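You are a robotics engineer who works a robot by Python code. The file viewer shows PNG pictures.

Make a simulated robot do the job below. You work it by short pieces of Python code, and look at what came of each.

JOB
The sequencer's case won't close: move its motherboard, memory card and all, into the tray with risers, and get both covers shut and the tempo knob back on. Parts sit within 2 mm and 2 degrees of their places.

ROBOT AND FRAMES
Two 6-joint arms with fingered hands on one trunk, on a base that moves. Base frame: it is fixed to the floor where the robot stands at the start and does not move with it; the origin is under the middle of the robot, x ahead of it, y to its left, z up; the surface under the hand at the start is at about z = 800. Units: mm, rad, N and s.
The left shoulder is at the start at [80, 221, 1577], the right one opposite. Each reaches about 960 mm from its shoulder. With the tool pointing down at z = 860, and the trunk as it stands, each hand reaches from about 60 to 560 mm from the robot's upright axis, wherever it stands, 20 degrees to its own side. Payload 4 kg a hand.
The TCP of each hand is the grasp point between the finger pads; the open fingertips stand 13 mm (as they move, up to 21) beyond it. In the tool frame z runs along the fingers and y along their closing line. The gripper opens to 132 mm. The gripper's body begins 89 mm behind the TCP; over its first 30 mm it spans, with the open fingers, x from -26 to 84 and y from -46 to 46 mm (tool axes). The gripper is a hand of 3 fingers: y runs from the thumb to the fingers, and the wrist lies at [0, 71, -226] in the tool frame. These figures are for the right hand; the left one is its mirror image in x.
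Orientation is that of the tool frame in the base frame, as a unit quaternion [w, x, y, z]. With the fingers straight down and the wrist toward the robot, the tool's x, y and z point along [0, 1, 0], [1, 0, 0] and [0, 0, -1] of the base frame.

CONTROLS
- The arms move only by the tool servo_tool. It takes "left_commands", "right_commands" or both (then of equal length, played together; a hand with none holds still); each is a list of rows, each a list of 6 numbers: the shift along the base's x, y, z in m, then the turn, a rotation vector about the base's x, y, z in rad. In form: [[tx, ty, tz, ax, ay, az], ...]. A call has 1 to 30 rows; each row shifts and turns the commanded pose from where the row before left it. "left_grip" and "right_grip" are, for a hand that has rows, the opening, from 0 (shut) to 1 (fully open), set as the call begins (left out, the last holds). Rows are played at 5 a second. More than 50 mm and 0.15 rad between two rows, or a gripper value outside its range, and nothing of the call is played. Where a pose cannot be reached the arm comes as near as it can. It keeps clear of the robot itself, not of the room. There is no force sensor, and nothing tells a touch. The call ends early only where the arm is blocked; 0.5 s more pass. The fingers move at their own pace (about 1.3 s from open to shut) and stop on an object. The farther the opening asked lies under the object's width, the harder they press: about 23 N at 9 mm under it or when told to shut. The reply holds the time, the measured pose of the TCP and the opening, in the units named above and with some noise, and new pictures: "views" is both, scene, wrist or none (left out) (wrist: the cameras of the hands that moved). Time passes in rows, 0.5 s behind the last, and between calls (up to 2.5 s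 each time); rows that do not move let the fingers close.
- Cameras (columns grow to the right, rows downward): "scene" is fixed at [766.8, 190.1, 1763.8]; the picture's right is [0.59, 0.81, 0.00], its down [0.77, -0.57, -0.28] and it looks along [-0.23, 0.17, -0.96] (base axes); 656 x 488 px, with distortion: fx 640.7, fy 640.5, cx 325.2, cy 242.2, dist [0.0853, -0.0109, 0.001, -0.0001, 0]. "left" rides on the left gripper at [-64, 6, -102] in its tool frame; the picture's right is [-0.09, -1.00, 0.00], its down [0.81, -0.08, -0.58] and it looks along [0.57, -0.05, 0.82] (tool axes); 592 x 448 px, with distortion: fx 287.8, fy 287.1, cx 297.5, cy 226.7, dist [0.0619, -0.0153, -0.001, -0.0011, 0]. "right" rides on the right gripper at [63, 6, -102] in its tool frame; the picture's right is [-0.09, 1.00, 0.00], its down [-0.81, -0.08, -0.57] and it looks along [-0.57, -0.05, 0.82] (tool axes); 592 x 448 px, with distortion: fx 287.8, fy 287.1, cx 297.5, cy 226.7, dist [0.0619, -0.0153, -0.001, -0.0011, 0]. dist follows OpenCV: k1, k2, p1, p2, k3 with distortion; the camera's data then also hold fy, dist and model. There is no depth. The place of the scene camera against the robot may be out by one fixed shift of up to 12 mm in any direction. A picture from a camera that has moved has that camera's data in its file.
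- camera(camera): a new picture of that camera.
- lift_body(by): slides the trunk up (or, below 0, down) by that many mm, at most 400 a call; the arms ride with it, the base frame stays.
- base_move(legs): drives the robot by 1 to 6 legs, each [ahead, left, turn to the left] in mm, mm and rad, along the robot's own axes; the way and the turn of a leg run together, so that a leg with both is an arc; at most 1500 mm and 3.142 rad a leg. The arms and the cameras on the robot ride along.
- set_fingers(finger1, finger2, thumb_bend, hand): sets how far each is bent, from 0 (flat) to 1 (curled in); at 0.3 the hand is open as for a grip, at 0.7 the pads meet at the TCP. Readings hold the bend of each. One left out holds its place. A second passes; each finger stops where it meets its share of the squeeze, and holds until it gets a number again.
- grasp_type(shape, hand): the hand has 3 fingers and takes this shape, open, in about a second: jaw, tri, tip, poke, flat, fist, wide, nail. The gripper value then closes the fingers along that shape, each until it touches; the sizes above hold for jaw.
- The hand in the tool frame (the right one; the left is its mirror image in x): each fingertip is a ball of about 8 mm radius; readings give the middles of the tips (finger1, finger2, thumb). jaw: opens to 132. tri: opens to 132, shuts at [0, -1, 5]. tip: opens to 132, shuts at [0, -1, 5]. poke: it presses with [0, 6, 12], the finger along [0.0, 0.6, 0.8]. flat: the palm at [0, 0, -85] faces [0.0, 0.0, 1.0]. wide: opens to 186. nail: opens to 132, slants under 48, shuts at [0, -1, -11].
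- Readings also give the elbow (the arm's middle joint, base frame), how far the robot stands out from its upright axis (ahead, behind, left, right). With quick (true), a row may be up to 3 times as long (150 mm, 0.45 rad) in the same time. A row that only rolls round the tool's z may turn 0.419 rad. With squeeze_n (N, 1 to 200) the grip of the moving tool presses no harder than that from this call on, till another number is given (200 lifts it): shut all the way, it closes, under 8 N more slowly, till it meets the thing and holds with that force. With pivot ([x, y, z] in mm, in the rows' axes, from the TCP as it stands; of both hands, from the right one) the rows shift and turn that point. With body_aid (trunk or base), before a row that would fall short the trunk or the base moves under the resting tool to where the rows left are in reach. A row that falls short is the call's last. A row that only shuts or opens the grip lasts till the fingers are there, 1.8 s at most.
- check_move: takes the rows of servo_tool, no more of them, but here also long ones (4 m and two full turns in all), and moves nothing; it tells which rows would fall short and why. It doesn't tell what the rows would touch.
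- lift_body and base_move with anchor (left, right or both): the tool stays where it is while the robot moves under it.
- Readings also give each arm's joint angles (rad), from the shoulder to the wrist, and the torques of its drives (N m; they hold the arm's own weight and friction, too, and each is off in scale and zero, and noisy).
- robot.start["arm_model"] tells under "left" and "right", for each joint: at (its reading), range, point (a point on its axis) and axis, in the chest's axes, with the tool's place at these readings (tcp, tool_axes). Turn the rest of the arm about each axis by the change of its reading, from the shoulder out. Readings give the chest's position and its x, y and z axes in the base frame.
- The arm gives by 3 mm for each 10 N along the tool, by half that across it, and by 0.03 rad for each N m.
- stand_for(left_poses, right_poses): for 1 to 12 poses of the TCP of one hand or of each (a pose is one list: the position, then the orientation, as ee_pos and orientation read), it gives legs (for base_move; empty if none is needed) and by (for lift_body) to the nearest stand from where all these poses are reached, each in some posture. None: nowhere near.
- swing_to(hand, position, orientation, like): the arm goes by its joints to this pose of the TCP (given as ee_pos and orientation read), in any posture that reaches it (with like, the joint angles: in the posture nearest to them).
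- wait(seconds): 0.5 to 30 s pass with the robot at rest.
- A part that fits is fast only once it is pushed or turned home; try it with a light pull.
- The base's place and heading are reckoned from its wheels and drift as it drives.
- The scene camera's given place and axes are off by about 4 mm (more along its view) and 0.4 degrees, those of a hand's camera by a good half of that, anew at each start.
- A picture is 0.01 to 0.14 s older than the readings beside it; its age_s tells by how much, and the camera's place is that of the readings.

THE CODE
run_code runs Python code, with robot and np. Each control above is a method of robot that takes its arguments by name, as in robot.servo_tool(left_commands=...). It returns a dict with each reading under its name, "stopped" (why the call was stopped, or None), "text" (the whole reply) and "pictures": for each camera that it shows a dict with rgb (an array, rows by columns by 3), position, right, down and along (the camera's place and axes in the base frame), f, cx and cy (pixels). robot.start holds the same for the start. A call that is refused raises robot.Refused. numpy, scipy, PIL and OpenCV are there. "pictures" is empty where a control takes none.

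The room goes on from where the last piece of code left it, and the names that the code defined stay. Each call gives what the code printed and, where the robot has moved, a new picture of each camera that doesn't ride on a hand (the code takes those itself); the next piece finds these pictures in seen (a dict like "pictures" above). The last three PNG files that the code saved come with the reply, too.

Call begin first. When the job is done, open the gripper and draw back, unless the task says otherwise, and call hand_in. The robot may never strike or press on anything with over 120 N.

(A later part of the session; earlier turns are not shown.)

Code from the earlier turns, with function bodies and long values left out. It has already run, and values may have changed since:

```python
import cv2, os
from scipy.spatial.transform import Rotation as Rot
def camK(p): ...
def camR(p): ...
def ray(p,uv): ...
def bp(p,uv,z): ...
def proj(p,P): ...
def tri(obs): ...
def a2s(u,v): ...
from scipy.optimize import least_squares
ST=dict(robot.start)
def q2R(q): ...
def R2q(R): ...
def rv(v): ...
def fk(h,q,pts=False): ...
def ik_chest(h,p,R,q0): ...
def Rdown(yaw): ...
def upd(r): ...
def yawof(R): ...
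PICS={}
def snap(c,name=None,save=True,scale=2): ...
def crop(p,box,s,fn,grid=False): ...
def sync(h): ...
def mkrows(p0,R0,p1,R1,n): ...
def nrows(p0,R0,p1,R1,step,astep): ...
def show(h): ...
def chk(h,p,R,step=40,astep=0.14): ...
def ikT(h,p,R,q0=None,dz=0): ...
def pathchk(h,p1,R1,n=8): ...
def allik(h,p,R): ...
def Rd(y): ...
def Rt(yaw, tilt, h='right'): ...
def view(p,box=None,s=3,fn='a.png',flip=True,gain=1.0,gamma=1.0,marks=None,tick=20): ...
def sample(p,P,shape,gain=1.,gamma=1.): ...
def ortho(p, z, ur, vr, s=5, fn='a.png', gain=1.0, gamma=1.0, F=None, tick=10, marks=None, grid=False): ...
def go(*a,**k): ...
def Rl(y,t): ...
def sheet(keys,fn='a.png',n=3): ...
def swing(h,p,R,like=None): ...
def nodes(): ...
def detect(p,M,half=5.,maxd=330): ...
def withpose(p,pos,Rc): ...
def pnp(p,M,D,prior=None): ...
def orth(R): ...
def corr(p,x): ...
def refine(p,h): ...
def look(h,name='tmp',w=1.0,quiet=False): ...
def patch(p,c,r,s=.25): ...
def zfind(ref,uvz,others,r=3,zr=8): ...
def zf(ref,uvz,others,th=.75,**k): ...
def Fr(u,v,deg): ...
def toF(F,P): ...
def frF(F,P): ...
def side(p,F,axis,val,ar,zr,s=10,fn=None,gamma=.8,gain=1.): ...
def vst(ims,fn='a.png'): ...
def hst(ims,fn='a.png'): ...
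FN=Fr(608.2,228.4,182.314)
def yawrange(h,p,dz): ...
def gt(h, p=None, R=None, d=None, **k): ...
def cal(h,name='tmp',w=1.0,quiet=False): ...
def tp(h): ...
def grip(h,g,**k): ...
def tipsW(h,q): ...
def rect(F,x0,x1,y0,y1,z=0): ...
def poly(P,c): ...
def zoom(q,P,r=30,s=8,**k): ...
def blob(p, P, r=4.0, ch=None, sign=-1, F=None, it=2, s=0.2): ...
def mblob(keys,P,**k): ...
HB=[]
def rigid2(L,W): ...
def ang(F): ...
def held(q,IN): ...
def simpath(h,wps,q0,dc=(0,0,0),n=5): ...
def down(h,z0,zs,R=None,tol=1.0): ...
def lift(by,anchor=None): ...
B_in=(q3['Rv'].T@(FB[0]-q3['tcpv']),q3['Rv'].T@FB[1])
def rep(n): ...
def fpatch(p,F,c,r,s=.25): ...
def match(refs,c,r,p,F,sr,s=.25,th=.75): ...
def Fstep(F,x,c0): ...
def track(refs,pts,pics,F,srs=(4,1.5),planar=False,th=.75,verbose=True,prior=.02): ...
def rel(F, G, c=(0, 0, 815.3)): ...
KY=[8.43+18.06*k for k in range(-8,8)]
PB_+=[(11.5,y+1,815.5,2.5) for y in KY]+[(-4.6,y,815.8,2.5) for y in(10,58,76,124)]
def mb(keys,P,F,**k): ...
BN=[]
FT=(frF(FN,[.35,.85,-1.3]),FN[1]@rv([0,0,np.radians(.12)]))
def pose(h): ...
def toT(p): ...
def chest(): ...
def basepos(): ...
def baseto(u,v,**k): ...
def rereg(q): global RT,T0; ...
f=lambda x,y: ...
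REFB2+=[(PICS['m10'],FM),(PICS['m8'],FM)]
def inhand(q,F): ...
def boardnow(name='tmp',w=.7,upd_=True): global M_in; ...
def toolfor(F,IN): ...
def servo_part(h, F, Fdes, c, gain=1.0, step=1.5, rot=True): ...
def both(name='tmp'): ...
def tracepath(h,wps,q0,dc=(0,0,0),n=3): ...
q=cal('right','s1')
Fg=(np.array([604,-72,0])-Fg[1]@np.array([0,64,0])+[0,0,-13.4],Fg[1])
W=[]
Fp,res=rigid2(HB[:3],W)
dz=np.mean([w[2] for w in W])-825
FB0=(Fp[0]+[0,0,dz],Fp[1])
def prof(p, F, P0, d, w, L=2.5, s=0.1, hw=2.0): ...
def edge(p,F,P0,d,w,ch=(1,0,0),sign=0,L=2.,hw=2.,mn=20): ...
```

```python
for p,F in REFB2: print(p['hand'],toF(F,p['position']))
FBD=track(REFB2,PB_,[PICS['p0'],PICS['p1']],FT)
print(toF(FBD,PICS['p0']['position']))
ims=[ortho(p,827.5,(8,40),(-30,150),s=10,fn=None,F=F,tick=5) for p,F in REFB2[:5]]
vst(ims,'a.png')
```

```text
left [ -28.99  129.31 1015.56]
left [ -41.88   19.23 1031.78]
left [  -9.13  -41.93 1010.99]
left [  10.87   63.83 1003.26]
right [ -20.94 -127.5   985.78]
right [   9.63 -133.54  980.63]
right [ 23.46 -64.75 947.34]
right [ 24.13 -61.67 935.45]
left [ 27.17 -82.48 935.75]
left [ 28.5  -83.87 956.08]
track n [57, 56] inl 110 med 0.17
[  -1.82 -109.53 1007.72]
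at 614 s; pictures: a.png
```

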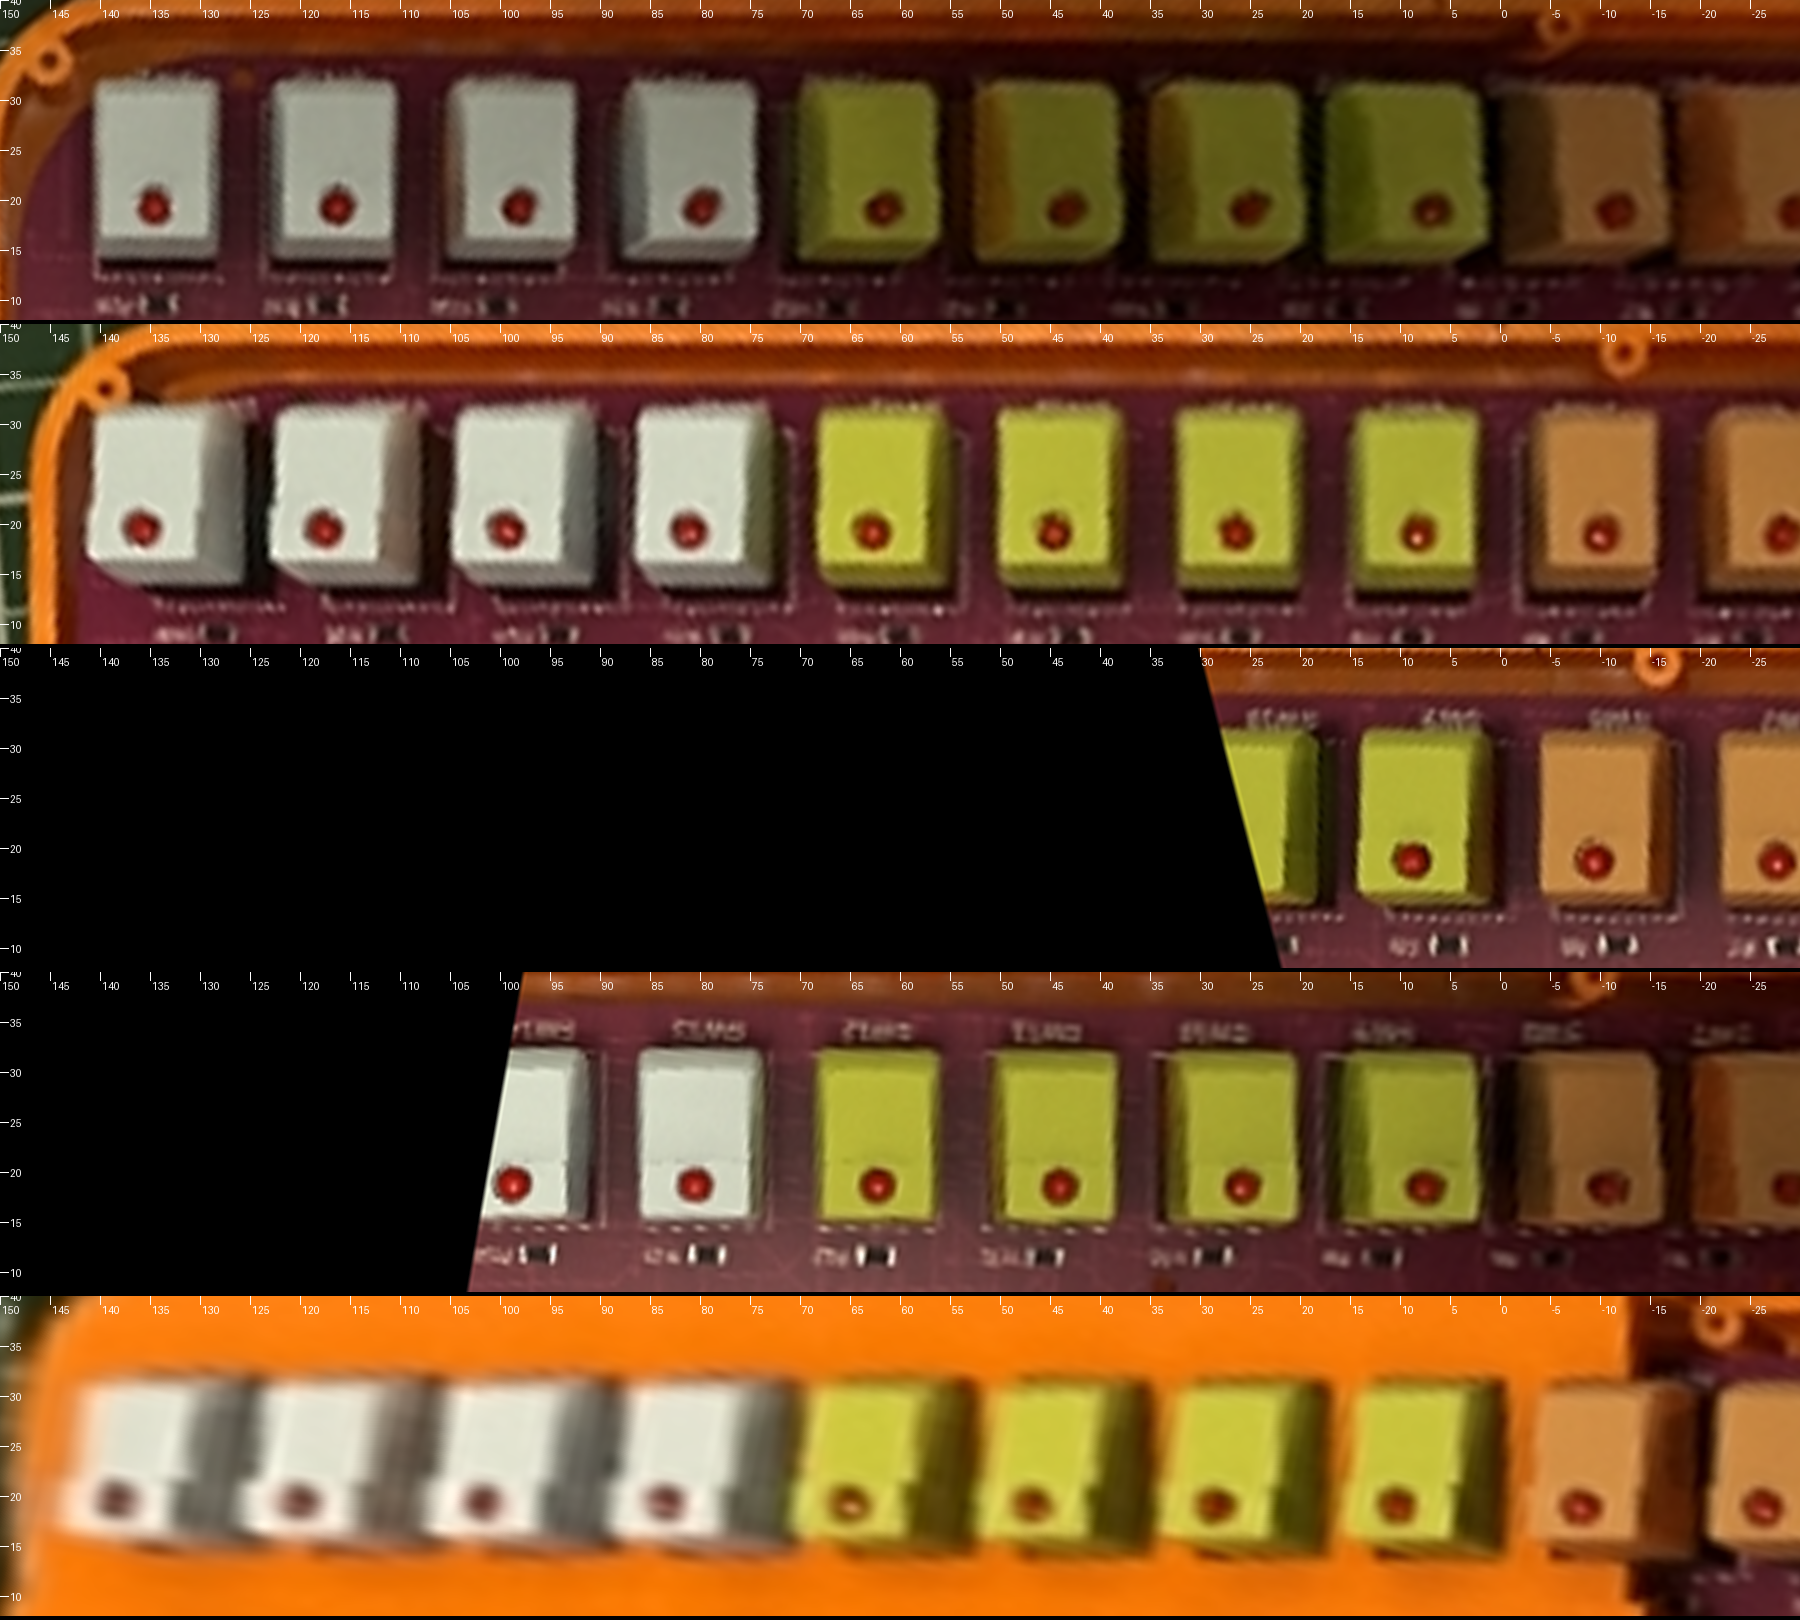

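```python
for k in ['g3','g4','g5','g6','g7','g8','g9']:
    q=PICS[k];print(k,q['hand'],q['tcpv'],q['tcp'],round(yawof(q['Rv']),1),np.round(np.degrees(Rot.from_matrix(Rd(yawof(q['Rv'])).T@q['Rv']).as_rotvec()),2))
sheet(['g3','g4','g5','g6','g7','g8'],'a.png')
print(ST['right_fingertips'],[k for k in ST if 'torq' in k])
```

```text
g3 right [687.54 -49.02 865.49] [687.85 -48.74 866.1 ] 100.2 [  0.11 -25.27  -0.02]
g4 right [708.83 -58.71 840.32] [708.21 -60.68 840.8 ] 139.6 [ 5.35 -0.02 -0.  ]
g5 right [709.51 -59.66 826.26] [708.92 -59.43 825.8 ] 140.1 [ 4.77 -0.06 -0.  ]
g6 right [710.38 -60.17 820.42] [711.19 -59.52 820.8 ] 139.5 [ 3.72 -0.13 -0.  ]
g7 right [710.74 -61.96 823.81] [710.   -61.66 823.  ] 139.5 [ 4.04 -0.1  -0.  ]
g8 right [603.4  -73.73 824.44] [602.71 -73.9  824.9 ] 162.5 [-2.25  0.13 -0.  ]
g9 right [604.09 -70.52 886.72] [602.26 -69.99 886.3 ] 163.0 [-2.96  0.29 -0.01]
[[11.9, 74.4, 5.2], [-12.0, 74.1, 4.5], [0.8, -74.2, 3.8]] ['left_joint torques', 'right_joint torques']
at 614 s; pictures: a.png
```

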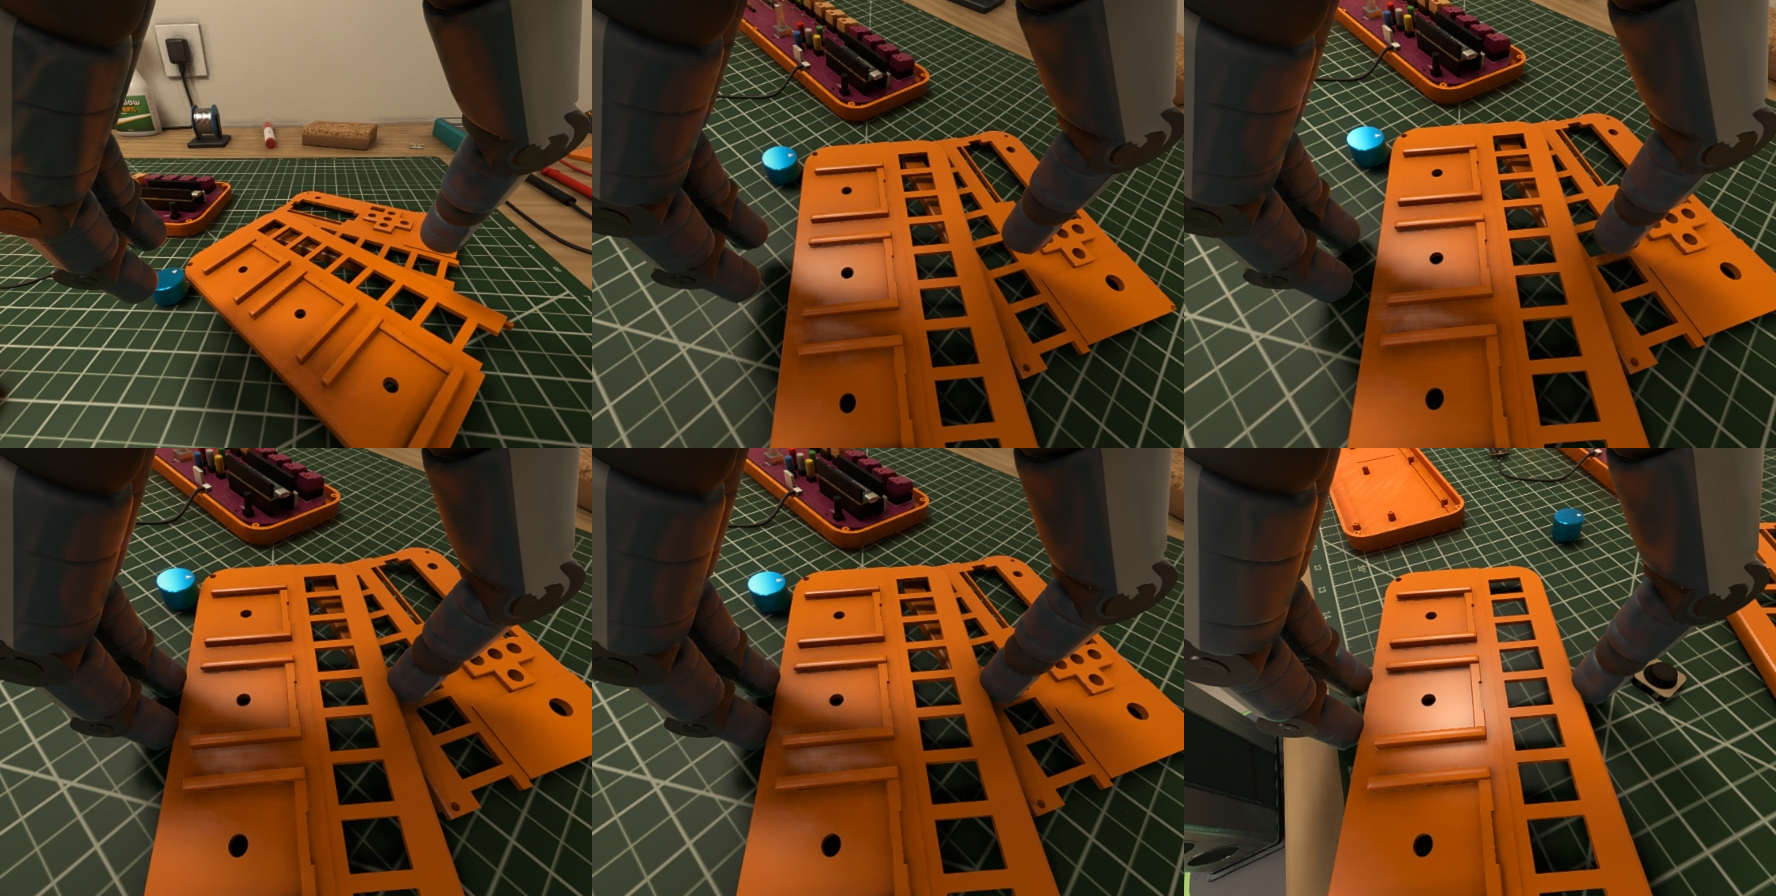

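```python
ex=np.array([1.,0,0]);ey=np.array([0,1.,0])
EB=[]
for y in KY[8:]:
    EB+=[((14.6,y,824.3),ex,ey,-1),((33,y,824.3),ex,ey,1),((24,y-6.72,824.3),ey,ex,-1),((24,y+7,824.3),ey,ex,1),((45.05,y,824.3),ex,ey,-1),((-44.65,y,825),ex,ey,1)]
EB+=[((x,154.,825.),ey,ex,-1) for x in(-25,-15,-5,5)]
def fitE(E,H,pics,F,Ls=(2.5,1.5,1.2),planar=False,prior=.03,ch=(1,-.5,-.5),hr=5.5,verbose=True,c0=None):
    if c0 is None: c0=np.array([e[0] for e in E]).mean(0) if E else np.mean(H,0)
    for L in Ls:
        ob=[];oh=[]
        for p in pics:
            for P0,d,w,sg in E:
                e=edge(p,F,P0,d,w,ch=ch,sign=sg,L=L,mn=25)
                if e is None: continue
                P0=np.array(P0,float);uv=proj(p,frF(F,np.array([P0+e*d,P0+e*d+w])));t=uv[1]-uv[0];n=np.array([-t[1],t[0]])/np.linalg.norm(t)
                ob.append((p,P0,uv[0],n))
            for h_ in H:
                b=blob(p,h_[:3],r=h_[3] if len(h_)>3 else hr,F=F,it=3)
                if b is not None and np.linalg.norm(b-h_[:3])<L+.5: oh.append((p,np.array(h_[:3]),proj(p,frF(F,b))[0]))
        mask=np.array([1,1,0,0,0,1.]) if planar else np.ones(6)
        def f(x):
            G=Fstep(F,x*mask,c0)
            r=[(proj(p,frF(G,P))[0]-uv)@n for p,P,uv,n in ob]
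            for p,P,uv in oh: r+=list(2*(proj(p,frF(G,P))[0]-uv))
            return np.r_[r,x*prior]
        s=least_squares(f,np.zeros(6),loss='cauchy',f_scale=.3);F=Fstep(F,s.x*mask,c0)
    r=np.abs(s.fun[:-6])
    if verbose: print('fit edges',len(ob),'holes',len(oh),'inl',int((r<.5).sum()),'med %.2f'%np.median(r))
    return F
def calE(E,H,pics,F,ch=(1,-.5,-.5)):
    E2=[];H2=[]
    for P0,d,w,sg in E:
        e=[x for x in(edge(p,F,P0,d,w,ch=ch,sign=sg,L=2,mn=25) for p in pics) if x is not None]
        if e: E2.append((np.array(P0,float)+np.median(e)*d,d,w,sg))
    for h_ in H:
        b=[x for x in(blob(p,h_[:3],r=h_[3],F=F,it=3) for p in pics) if x is not None]
        if b: H2.append(np.r_[np.median(b,0),h_[3]])
    return E2,H2
HB3=[np.r_[h_,5.5] for h_ in HB[:3]]
EB2,HB2=calE(EB,HB3,[PICS[k] for k in('s0','s1','g9')],FB0)
print(len(EB2),HB2,[np.round(e[0],2) for e in EB2[:12]],[np.round(e[0],2) for e in EB2[-10:]])
CBc=(0,69,824.3)
for k in('s0','s1','g9'): print(rel(fitE(EB2,HB2,[PICS[k]],FB0),FB0,CBc))
Pg=frF(FB0,(0.2,69,825));yawB=ang(FB0)+180;print(Pg,yawB)
gt('right',(Pg[0],Pg[1],845),Rd(yawB),step=12,grip=.8)
q=cal('right','s2');print(ST['right_fingertips'])
gt('right',(Pg[0],Pg[1],824),Rd(yawB),step=6)
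q=cal('right','s3');print(rel(fitE(EB2,HB2,[q],FB0),FB0,CBc));print(toF(FB0,tipsW('right',q)),ST['right_joint torques'])
view(q,s=2,fn='a.png')
```

```text
52 [array([-18.33,  11.27, 824.93,   5.5 ]), array([-18.23,  62.46, 824.95,   5.5 ]), array([-18.13, 114.04, 825.02,   5.5 ])] [array([ 14.54,   8.43, 824.3 ]), array([ 32.76,   8.43, 824.3 ]), array([ 24.  ,   1.77, 824.3 ]), array([ 24.  ,  15.32, 824.3 ]), array([ 44.93,   8.43, 824.3 ]), array([-44.61,   8.43, 825.  ]), array([ 14.51,  26.49, 824.3 ]), array([ 32.8 ,  26.49, 824.3 ]), array([ 24.  ,  19.78, 824.3 ]), array([ 24.  ,  33.37, 824.3 ]), array([ 45.  ,  26.49, 824.3 ]), array([-44.72,  26.49, 825.  ])] [array([ 14.92, 134.85, 824.3 ]), array([ 32.89, 134.85, 824.3 ]), array([ 24.  , 128.32, 824.3 ]), array([ 24. , 141.5, 824.3]), array([ 45.32, 134.85, 824.3 ]), array([-44.5 , 134.85, 825.  ]), array([-25. , 153.8, 825. ]), array([-15.  , 153.83, 825.  ]), array([ -5.  , 153.79, 825.  ]), array([  5.  , 153.69, 825.  ])]
fit edges 52 holes 3 inl 58 med 0.06
(array([ 0.09, -0.05,  0.09]), array([-0.05,  0.04,  0.02]))
fit edges 49 holes 2 inl 53 med 0.05
(array([-0.02, -0.  , -0.02]), array([0.  , 0.05, 0.03]))
fit edges 52 holes 3 inl 58 med 0.02
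(array([-0.03, -0.02,  0.06]), array([-0.06, -0.12, -0.02]))
[601.91 -65.58 811.64] 162.63306525975938
right pos [602.8  -64.26 846.4 ] yaw 162.9 z [-0. -0. -1.] w 109.8 q [-0.326, -0.471, 0.0, 1.696, -0.623, -0.742, -2.121]
  err [1.56 0.92 1.22]
s2 n 111 tcp read [602.67 -64.33 846.4 ] vis [602.74 -64.87 846.03] yaw 162.94/162.93 w 107.5
   off [-1.5  -0.31 -0.84] [ 0.23 -0.08 -0.2 ]
[[11.6, 60.8, 4.5], [-12.7, 62.1, 4.3], [0.3, -61.4, 5.5]]
right pos [602.94 -65.14 823.2 ] yaw 162.5 z [-0.  0. -1.] w 107.5 q [-0.328, -0.443, 0.0, 1.606, -0.67, -0.7, -2.053]
  err [2.52 0.75 0.04]
s3 n 87 tcp read [602.66 -65.37 823.4 ] vis [601.98 -65.55 823.46] yaw 162.45/162.42 w 107.5
   off [-1.56 -0.35 -0.3 ] [ 0.35 -0.14  0.01]
fit edges 50 holes 3 inl 55 med 0.16
(array([-0.03,  0.13, -0.23]), array([ 0.16, -0.16, -0.03]))
[[-60.59  57.66 832.37]
 [-61.8   81.97 832.51]
 [ 61.65  68.51 831.29]] [-2.04, 1.2, 0.06, 6.52, -0.3, 0.38, 0.18]
at 619 s; pictures: scene, a.png
```

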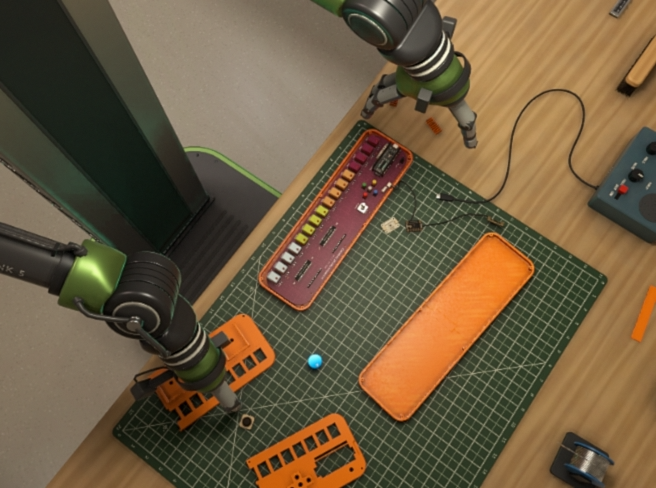

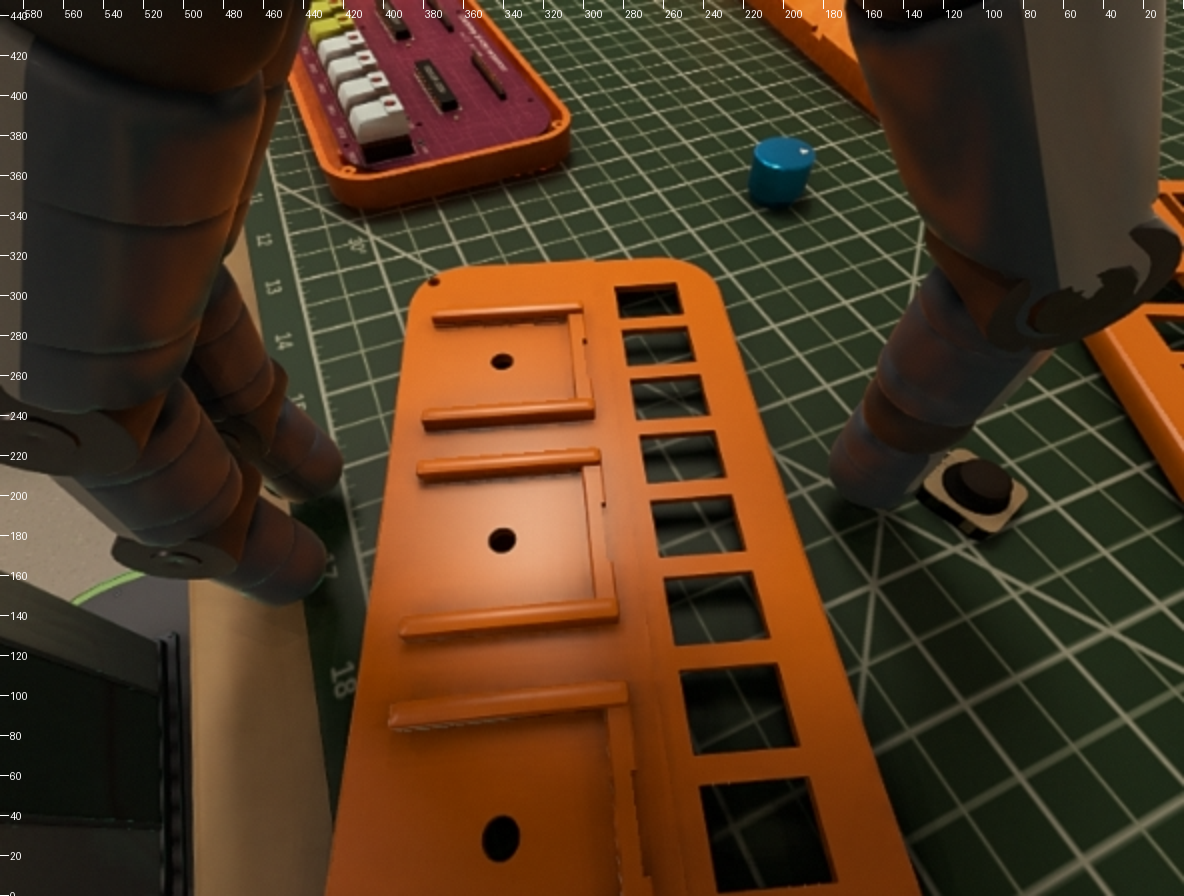

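```python
def tq(h,n=3):
    o=[]
    for _ in range(n):
        upd(robot.wait(seconds=.5));o.append(ST[h+'_joint torques'])
    return np.round(np.mean(o,0),2)
grip('right',.73,squeeze_n=8)
for z in (820,818,816.5,815.3):
    gt('right',(Pg[0],Pg[1],z),Rd(yawB),step=2,quiet=True)
    t_=tq('right',2);q=look('right','s4',w=0,quiet=True)
    print(z,q['tcpv'],q['n'],np.round(toF(FB0,tipsW('right',q)),1).tolist(),t_)
view(q,s=2,fn='a.png')
```

```text
right w 97.3 [[12.0, 56.1, 5.0], [-12.1, 56.3, 5.1], [-0.2, -57.8, 4.2]] [0.41, 0.41, 0.4] t 620.0
820 [601.63 -65.22 819.62] 83 [[-56.3, 57.5, 828.0], [-56.4, 81.6, 827.9], [57.6, 69.2, 828.8]] [-1.92  1.41  0.08  6.38 -0.28  0.41  0.15]
818 [601.63 -65.63 817.23] 81 [[-56.2, 57.1, 825.6], [-56.3, 81.2, 825.5], [57.7, 68.8, 826.4]] [-2.08  1.15  0.14  6.47 -0.32  0.38  0.18]
816.5 [601.62 -65.62 817.22] 81 [[-56.2, 57.1, 825.6], [-56.3, 81.2, 825.5], [57.7, 68.8, 826.4]] [-1.98  1.25  0.07  6.53 -0.32  0.41  0.18]
815.3 [601.54 -65.99 816.52] 81 [[-56.2, 56.8, 825.0], [-56.3, 80.9, 825.0], [57.7, 68.5, 825.5]] [-1.95 -0.2   0.1   5.11 -0.18  0.3   0.12]
at 626 s; pictures: scene, a.png
```

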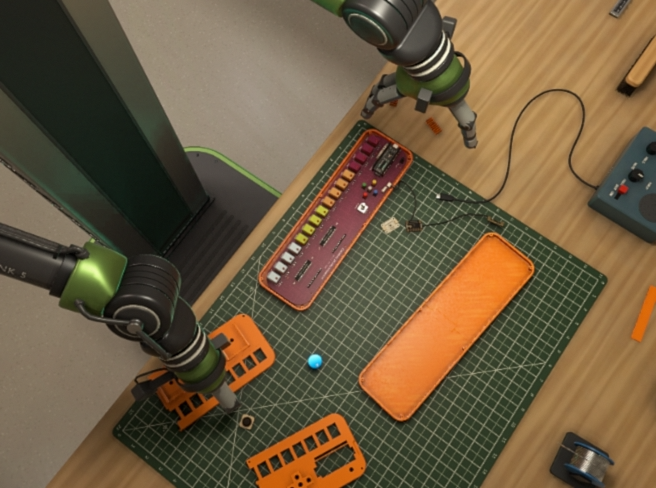

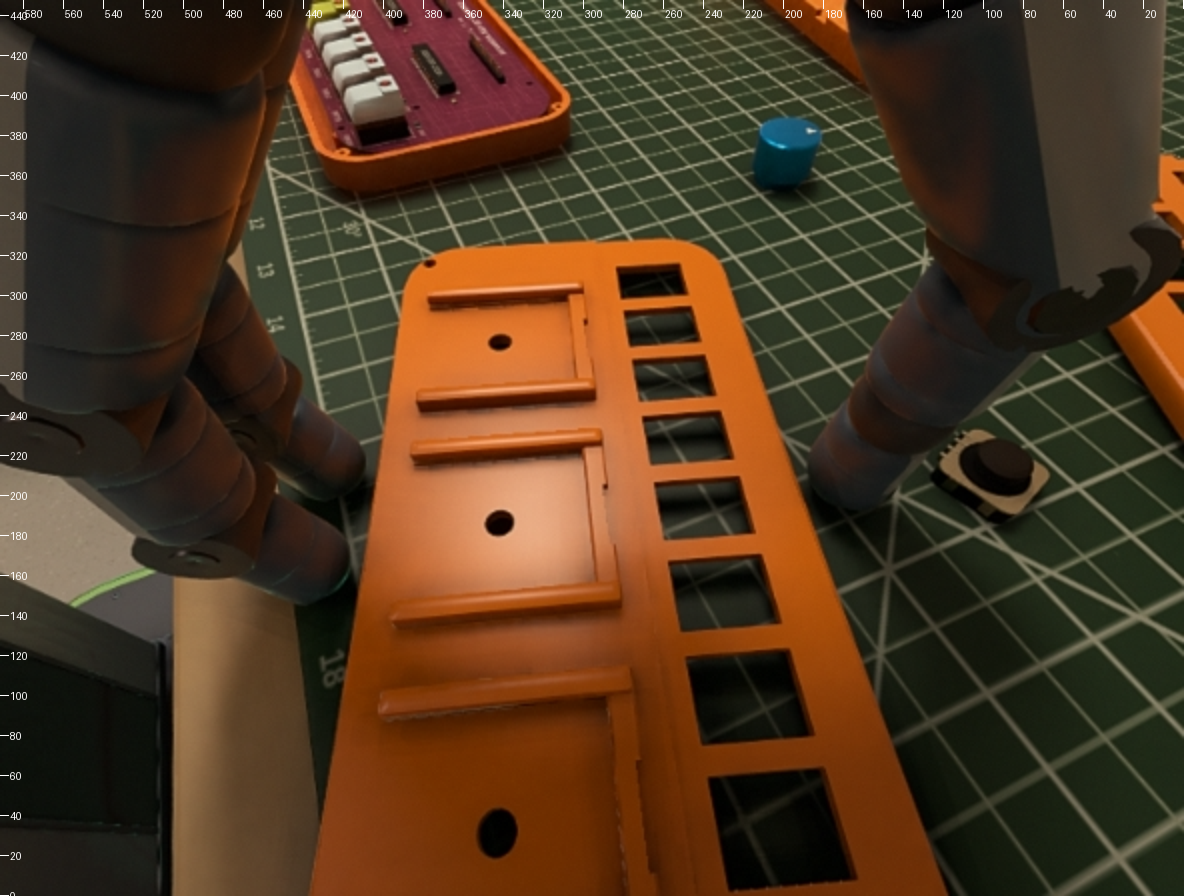

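```python
grip('right',.5,squeeze_n=10)
q=look('right','s5');F=fitE(EB2,HB2,[q],FB0);print(rel(F,FB0,CBc),np.round(toF(F,tipsW('right',q)),1).tolist(),ST['right_joint torques'])
IN0=inhand(q,F)
go('right',d=(0,0,8),step=1.5,quiet=True)
def chkB(name,w=1.):
    global B_in
    q=look('right',name,w=w,quiet=True);G=held(q,B_in);F=fitE(EB2,HB2,[q],G,verbose=True)
    print(name,'n',q['n'],'tcp',q['tcpv'],'w',ST['right_grip_width'],'slip',rel(F,held(q,IN0),CBc),'tips',np.round(toF(F,tipsW('right',q)),1).tolist())
    B_in=inhand(q,F);return q,F
B_in=IN0
q,F=chkB('s6');print(rel(F,FB0,CBc))
q,F=chkB('s7',w=4);print(rel(F,FB0,CBc))
view(q,s=2,fn='a.png')
```

```text
right w 86.9 [[11.7, 51.9, 5.4], [-11.6, 52.2, 4.9], [0.1, -51.5, 3.9]] [0.43, 0.43, 0.44] t 627.0
s5 n 79 tcp read [600.68 -66.63 816.2 ] vis [600.6  -65.86 816.54] yaw 162.45/162.44 w 85.6
fit edges 50 holes 3 inl 48 med 0.13
(array([-1.32,  0.13, -0.23]), array([ 0.19, -0.19, -0.05])) [[-51.6, 56.7, 825.1], [-51.8, 80.0, 825.6], [51.2, 68.2, 825.9]] [-2.02, 1.17, 0.18, 5.62, -0.23, 0.54, 0.24]
right pos [603.39 -66.02 822.1 ] yaw 162.5 z [ 0.  0. -1.] w 85.3 q [-0.318, -0.443, 0.0, 1.602, -0.668, -0.682, -2.054]
  err [ 3.04 -0.09 -0.9 ]
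fit edges 50 holes 3 inl 48 med 0.13
s6 n 75 tcp [602.74 -65.79 822.01] w 85.3 slip (array([ 0.11,  0.01, -0.34]), array([-0.15,  0.31,  0.04])) tips [[-50.6, 56.9, 826.1], [-50.3, 80.3, 826.1], [51.1, 68.2, 826.5]]
(array([0.85, 0.85, 4.9 ]), array([ 0.09, -0.16, -0.05]))
fit edges 50 holes 3 inl 48 med 0.11
s7 n 75 tcp [602.78 -65.78 822.  ] w 85.3 slip (array([ 0.11,  0.  , -0.33]), array([-0.15,  0.34,  0.04])) tips [[-50.6, 56.9, 826.0], [-50.3, 80.3, 826.0], [51.1, 68.2, 826.5]]
(array([0.88, 0.87, 4.9 ]), array([ 0.09, -0.14, -0.05]))
at 635 s; pictures: scene, a.png
```

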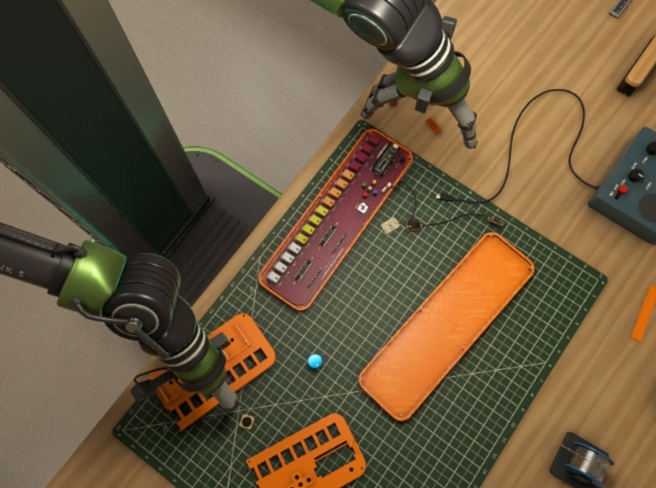

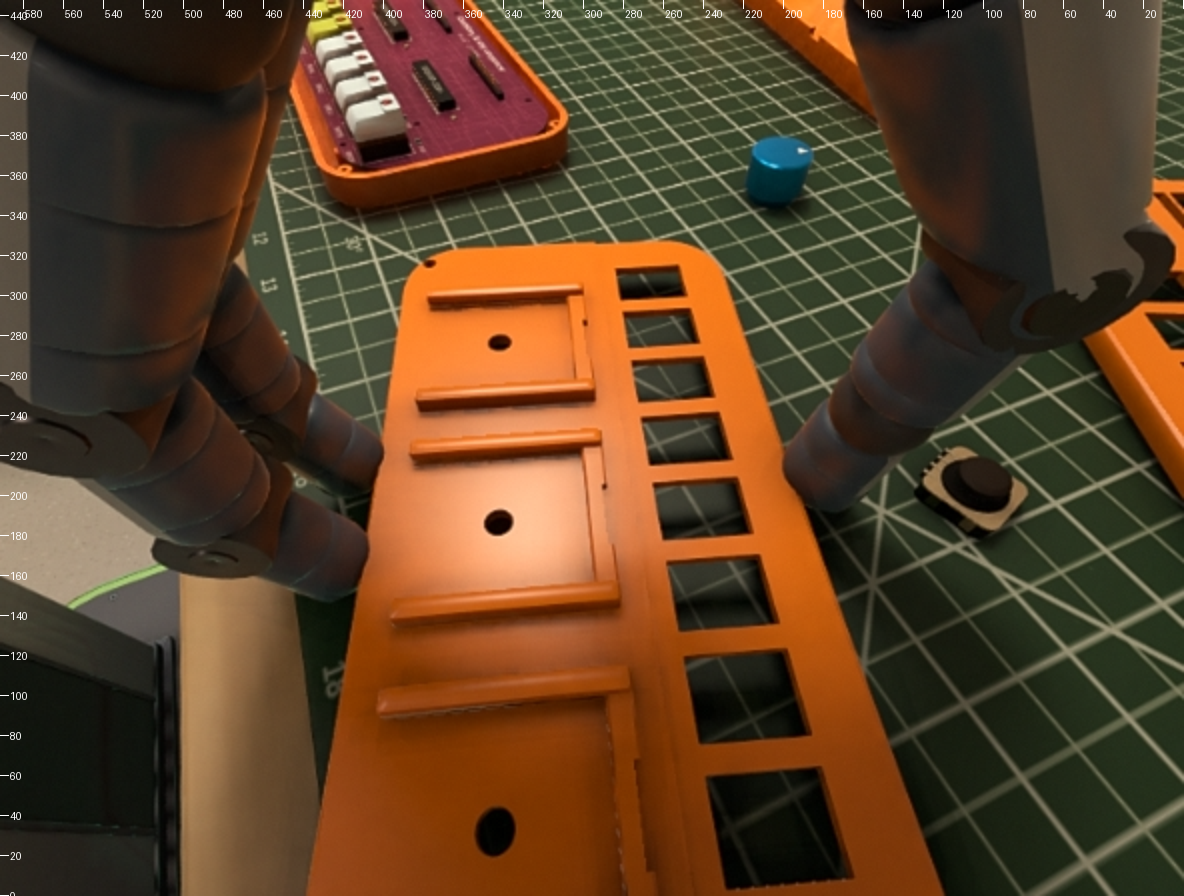

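```python
gt('right',(602,-66,839),Rd(yawB),step=3,quiet=True)
q,F=chkB('s8',w=.5)
assert abs(rel(F,held(q,IN0),CBc)[0][2])<1
gt('right',(660,25,839),Rd(155),step=6,astep=.03,quiet=True)
q,F=chkB('s9',w=.5)
assert abs(rel(F,held(q,IN0),CBc)[0][2])<1
gt('right',(722,118,839),Rd(140),step=6,astep=.03,quiet=True)
q,F=chkB('s10',w=.5)
sheet(['s8','s9','s10'],'a.png')
```

```text
right pos [602.1  -69.08 840.  ] yaw 162.5 z [ 0.  0. -1.] w 85.3 q [-0.311, -0.471, 0.0, 1.677, -0.632, -0.716, -2.107]
  err [ 1.66 -2.73  1.3 ]
fit edges 50 holes 3 inl 48 med 0.16
s8 n 61 tcp [601.04 -67.69 839.81] w 85.3 slip (array([ 0.09, -0.06, -0.44]), array([-0.07,  0.32,  0.07])) tips [[-50.6, 57.0, 826.2], [-50.3, 80.4, 826.2], [51.1, 68.2, 826.6]]
fit edges 50 holes 3 inl 42 med 0.21
s9 n 74 tcp [657.77  24.52 838.26] w 85.3 slip (array([ 0.15, -0.08, -0.48]), array([-0.17,  0.63,  0.08])) tips [[-50.7, 57.0, 825.9], [-50.4, 80.4, 825.9], [51.1, 68.2, 826.9]]
code114:20: RuntimeWarning: invalid value encountered in scalar divide
  return float((t[lo:hi+1]*m[lo:hi+1]).sum()/m[lo:hi+1].sum())
Traceback (most recent call last):
  File "code120", line 9, in <module>
    q,F=chkB('s10',w=.5)
        ~~~~^^^^^^^^^^^^
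  File "code119", line 8, in chkB
    q=look('right',name,w=w,quiet=True);G=held(q,B_in);F=fitE(EB2,HB2,[q],G,verbose=True)
                                                         ~~~~^^^^^^^^^^^^^^^^^^^^^^^^^^^^
  File "code117", line 26, in fitE
    s=least_squares(f,np.zeros(6),loss='cauchy',f_scale=.3);F=Fstep(F,s.x*mask,c0)
ValueError: Residuals are not finite in the initial point.
at 647 s; pictures: scene
```

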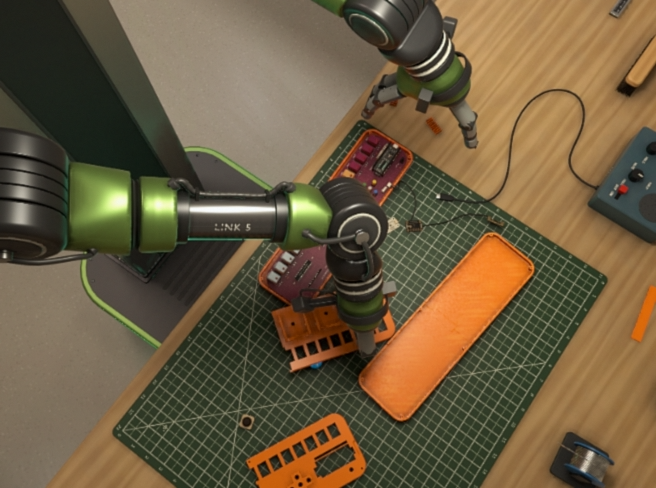

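```python
def edge(p,F,P0,d,w,ch=(1,0,0),sign=0,L=2.,hw=2.,mn=20):
    t,im=prof(p,F,P0,d,w,L,.1,hw)
    if t is None: return None
    g=im@np.array(ch,float);dg=np.gradient(g)
    dg=np.abs(dg) if sign==0 else dg*sign
    i=dg.argmax()
    if i<2 or i>len(t)-3 or np.ptp(g)<mn or dg[i]<mn/30: return None
    m=np.clip(dg-.5*dg[i],0,None);lo=i;hi=i
    while lo>0 and m[lo-1]>0: lo-=1
    while hi<len(t)-1 and m[hi+1]>0: hi+=1
    return float((t[lo:hi+1]*m[lo:hi+1]).sum()/m[lo:hi+1].sum())
q,F=chkB('s10',w=.5)
sheet(['s8','s9','s10'],'a.png')
```

```text
fit edges 6 holes 0 inl 6 med 0.00
s10 n 66 tcp [720.25 117.83 839.12] w 65.7 slip (array([-1.3 , -1.33,  1.45]), array([0.39, 5.58, 1.95])) tips [[-39.4, 59.3, 820.2], [-38.5, 83.3, 819.7], [43.1, 68.2, 828.4]]
at 647 s; pictures: scene, a.png
```

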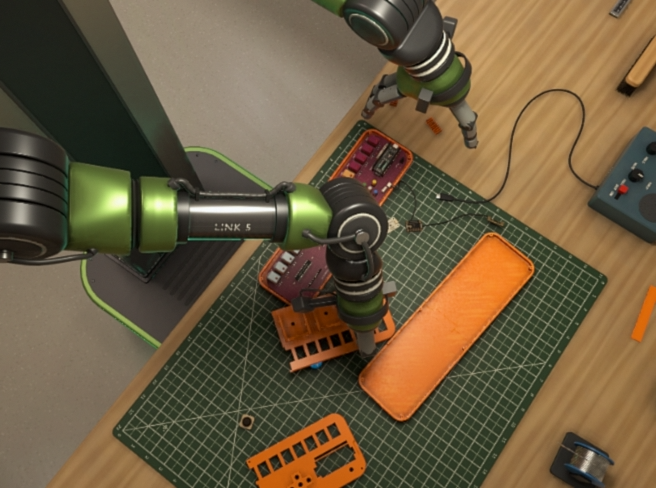

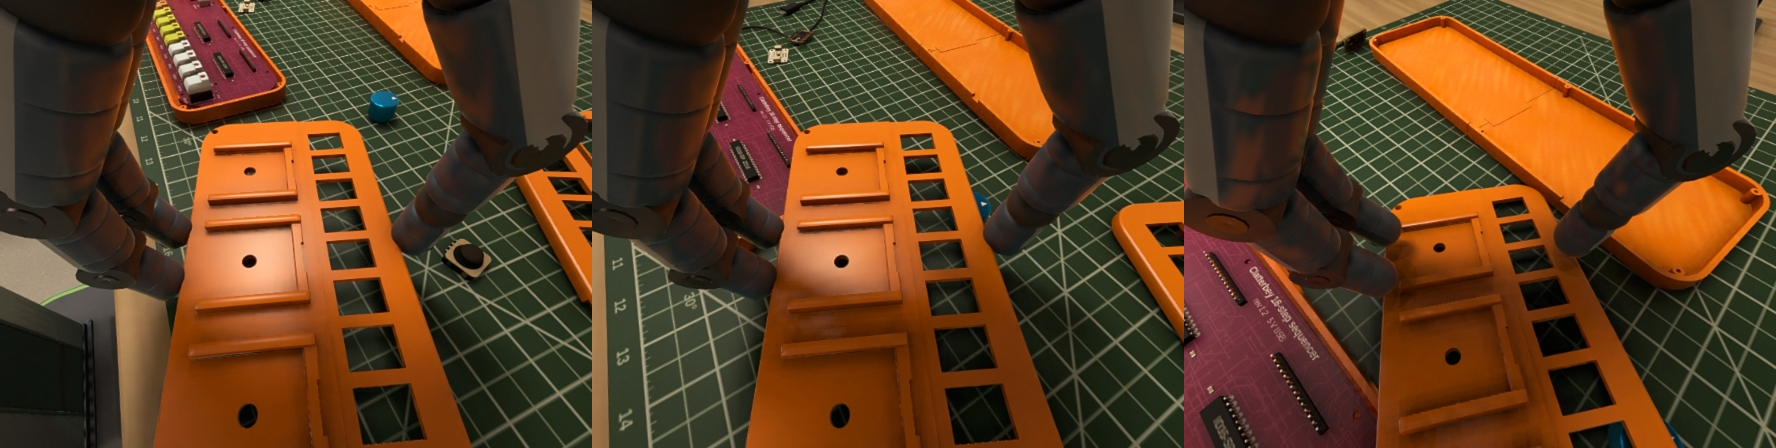

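```python
gt('right',(722,118,880),Rd(140),step=8,quiet=True)
grip('right',1.)
gt('right',(700,50,900),Rd(140),step=15,quiet=True)
q=cal('right','t0')
gt('right',(640,10,890),Rt(125,15),step=15,quiet=True)
q=cal('right','t1')
vst([view(PICS[k],s=2,fn=None) for k in('t0','t1')],'a.png')
```

```text
right w 132.1 [[11.7, 74.2, 5.5], [-11.5, 74.1, 5.0], [0.5, -75.3, 5.8]] [0.3, 0.3, 0.24] t 649.8
t0 n 131 tcp read [698.14  49.22 901.7 ] vis [698.13  50.54 900.01] yaw 139.96/140.02 w 132.1
   off [ 0.31 -0.89 -0.31] [ 0.17 -0.16 -0.01]
t1 n 129 tcp read [640.65   8.89 889.9 ] vis [639.88  10.23 888.95] yaw 125.32/125.34 w 132.1
   off [ 0.43 -1.12  0.74] [-0.17 -0.15 -0.34]
at 655 s; pictures: scene, a.png
```

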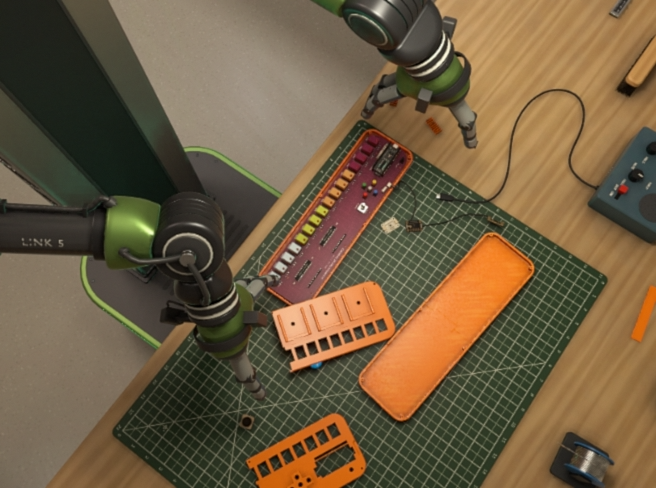

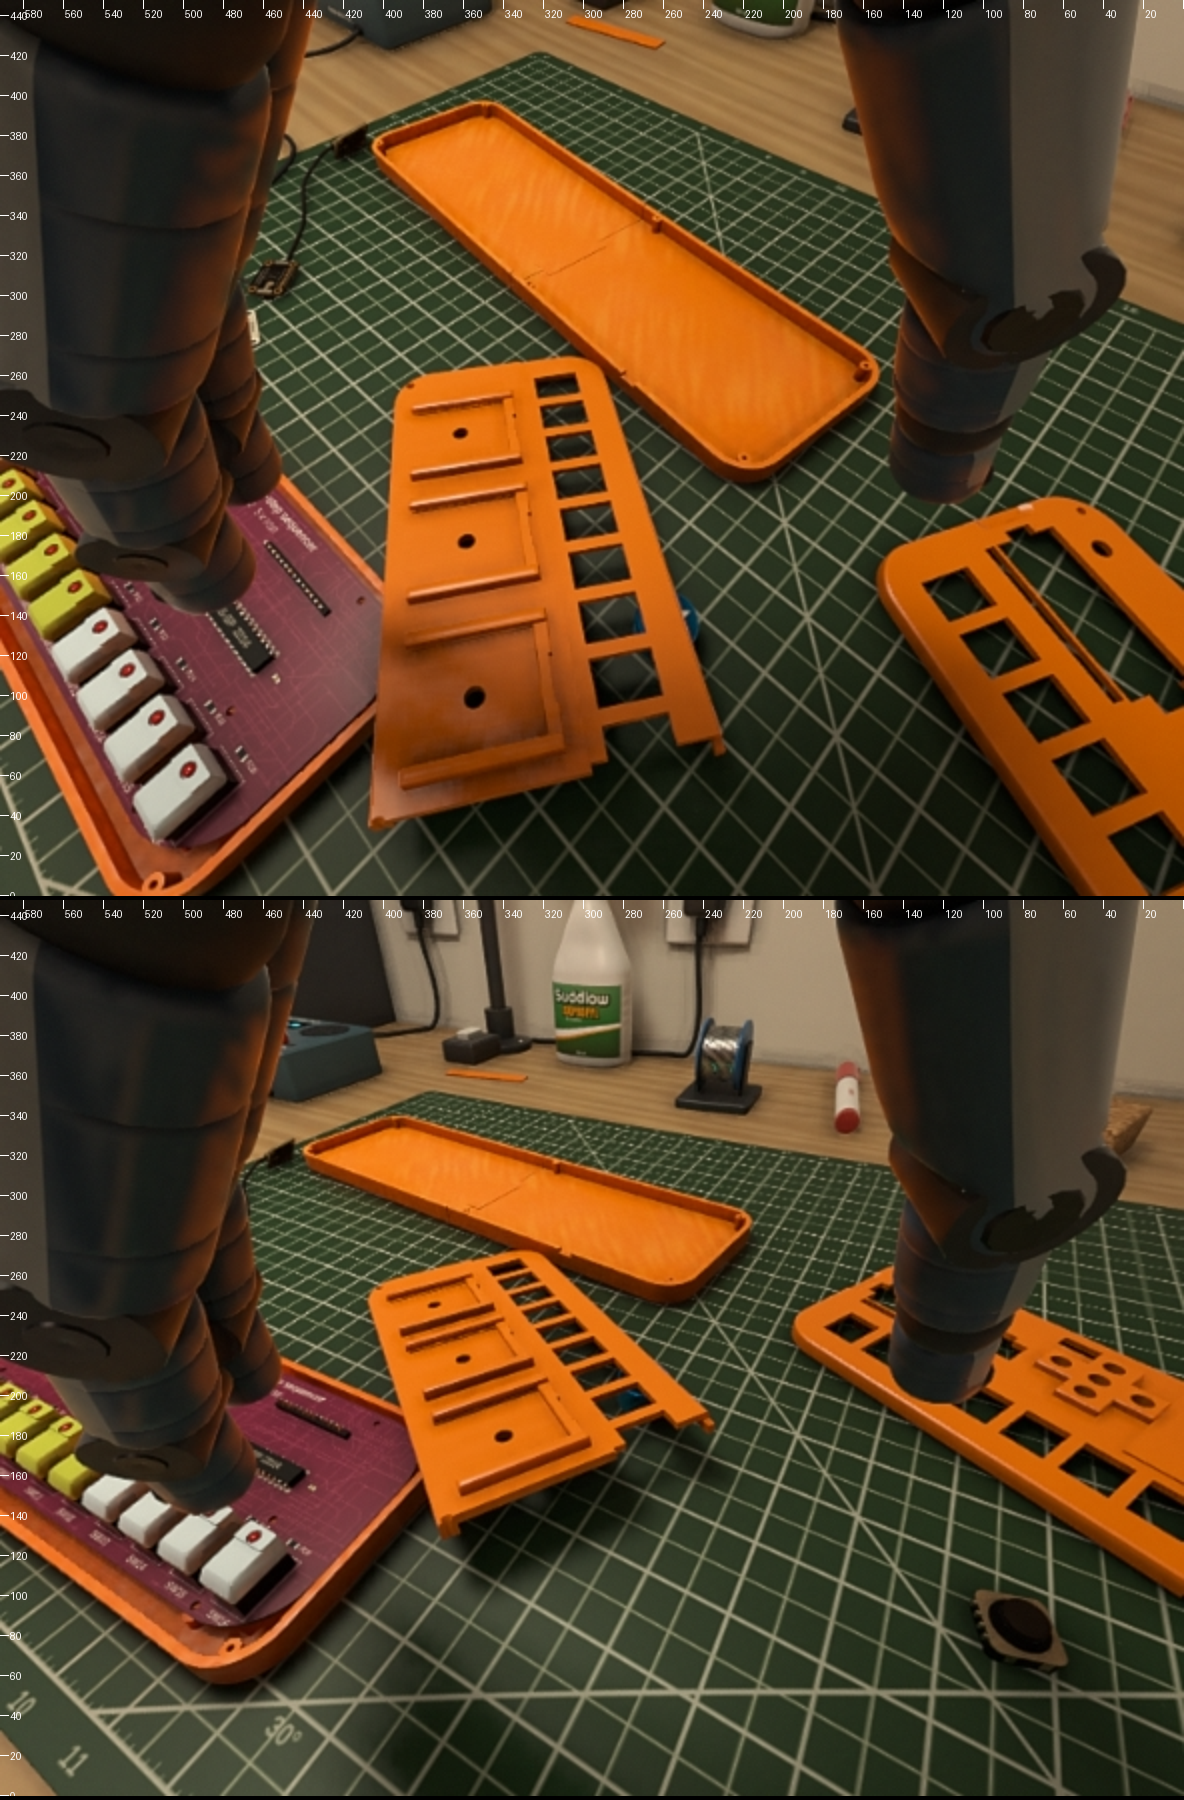

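```python
def pix(u,v): return np.array([u,v],float)
# picture coordinates from the flipped views (2x)
def unflip(x,y,s=2,W=592,H=448): return np.array([(W*s-x)/s-.5,(H*s-y)/s-.5])
o0=[unflip(474,697),unflip(467,541),unflip(460,433),unflip(719,740),unflip(410,386)]
o1=[unflip(504,1436-900),unflip(463,1359-900),unflip(434,1304-900),unflip(710,1412-900),unflip(376,1289-900)]
Wp=[tri([(PICS['t0'],a),(PICS['t1'],b)])[0] for a,b in zip(o0,o1)];print(np.round(Wp,1))
Lp=np.array([HB[0],HB[1],HB[2],(45,-10.5,824.3),(-38,147.5,825)])
def rigid3(L,W):
    L=np.array(L);W=np.array(W);R=Rot.align_vectors(W-W.mean(0),L-L.mean(0))[0].as_matrix();return (W.mean(0)-R@L.mean(0),R)
F=rigid3(Lp,Wp)
FB1=fitE(EB2,HB2,[PICS['t0'],PICS['t1']],F,Ls=(3,2,1.2))
print(frF(FB1,CBc),ang(FB1),np.degrees(Rot.from_matrix(rv([0,0,-np.radians(ang(FB1))])@FB1[1]).as_rotvec()))
for P in[(45,69,821),(-45,57,821),(-45,81,821),(45,-10,817.7),(-45,-10,817.7),(45,150,817.7),(-45,150,817.7)]: print(P,np.round(frF(FB1,P),1), np.round(toF(FN,frF(FB1,P)),1))
print('knob in B',toF(FB1,(714,32,818.2)))
print(rel(track(REFB2,PB_,[PICS['t0'],PICS['t1']],FBD),FT))
vst([ortho(PICS[k],816.2,(-55,55),(60,165),s=6,fn=None,F=FN,marks=[b[:2] for b in BN]) for k in('t0','t1')],'a.png')
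```

```text
[[657.2  53.4 829.4]
 [685.5  95.7 822.2]
 [713.4 137.6 816.3]
 [695.9  -0.3 832.6]
 [715.6 178.5 809.6]]
fit edges 102 holes 6 inl 109 med 0.09
[704.09  90.78 820.51] -33.727618957621935 [-7.77  0.64  0.04]
(45, 69, 821) [741.2  65.4 816.7] [-126.3  168.2  816.7]
(-45, 57, 821) [659.8 105.5 819.4] [-46.6 124.9 819.4]
(-45, 81, 821) [673.  125.3 816.1] [-60.6 105.6 816.1]
(45, -10, 817.7) [697.6  -0.1 824.1] [-80.1 231.9 824.1]
(-45, -10, 817.7) [622.7  49.9 825.2] [ -7.3 178.9 825.2]
(45, 150, 817.7) [785.4 131.9 802.5] [-173.2  103.6  802.5]
(-45, 150, 817.7) [710.6 181.9 803.5] [-100.4   50.6  803.5]
knob in B [ 40.91  26.27 816.6 ]
track n [23, 13] inl 32 med 0.17
(array([-0.43,  0.21, -0.28]), array([ 0.09, -0.17,  0.31]))
at 655 s; pictures: a.png
```

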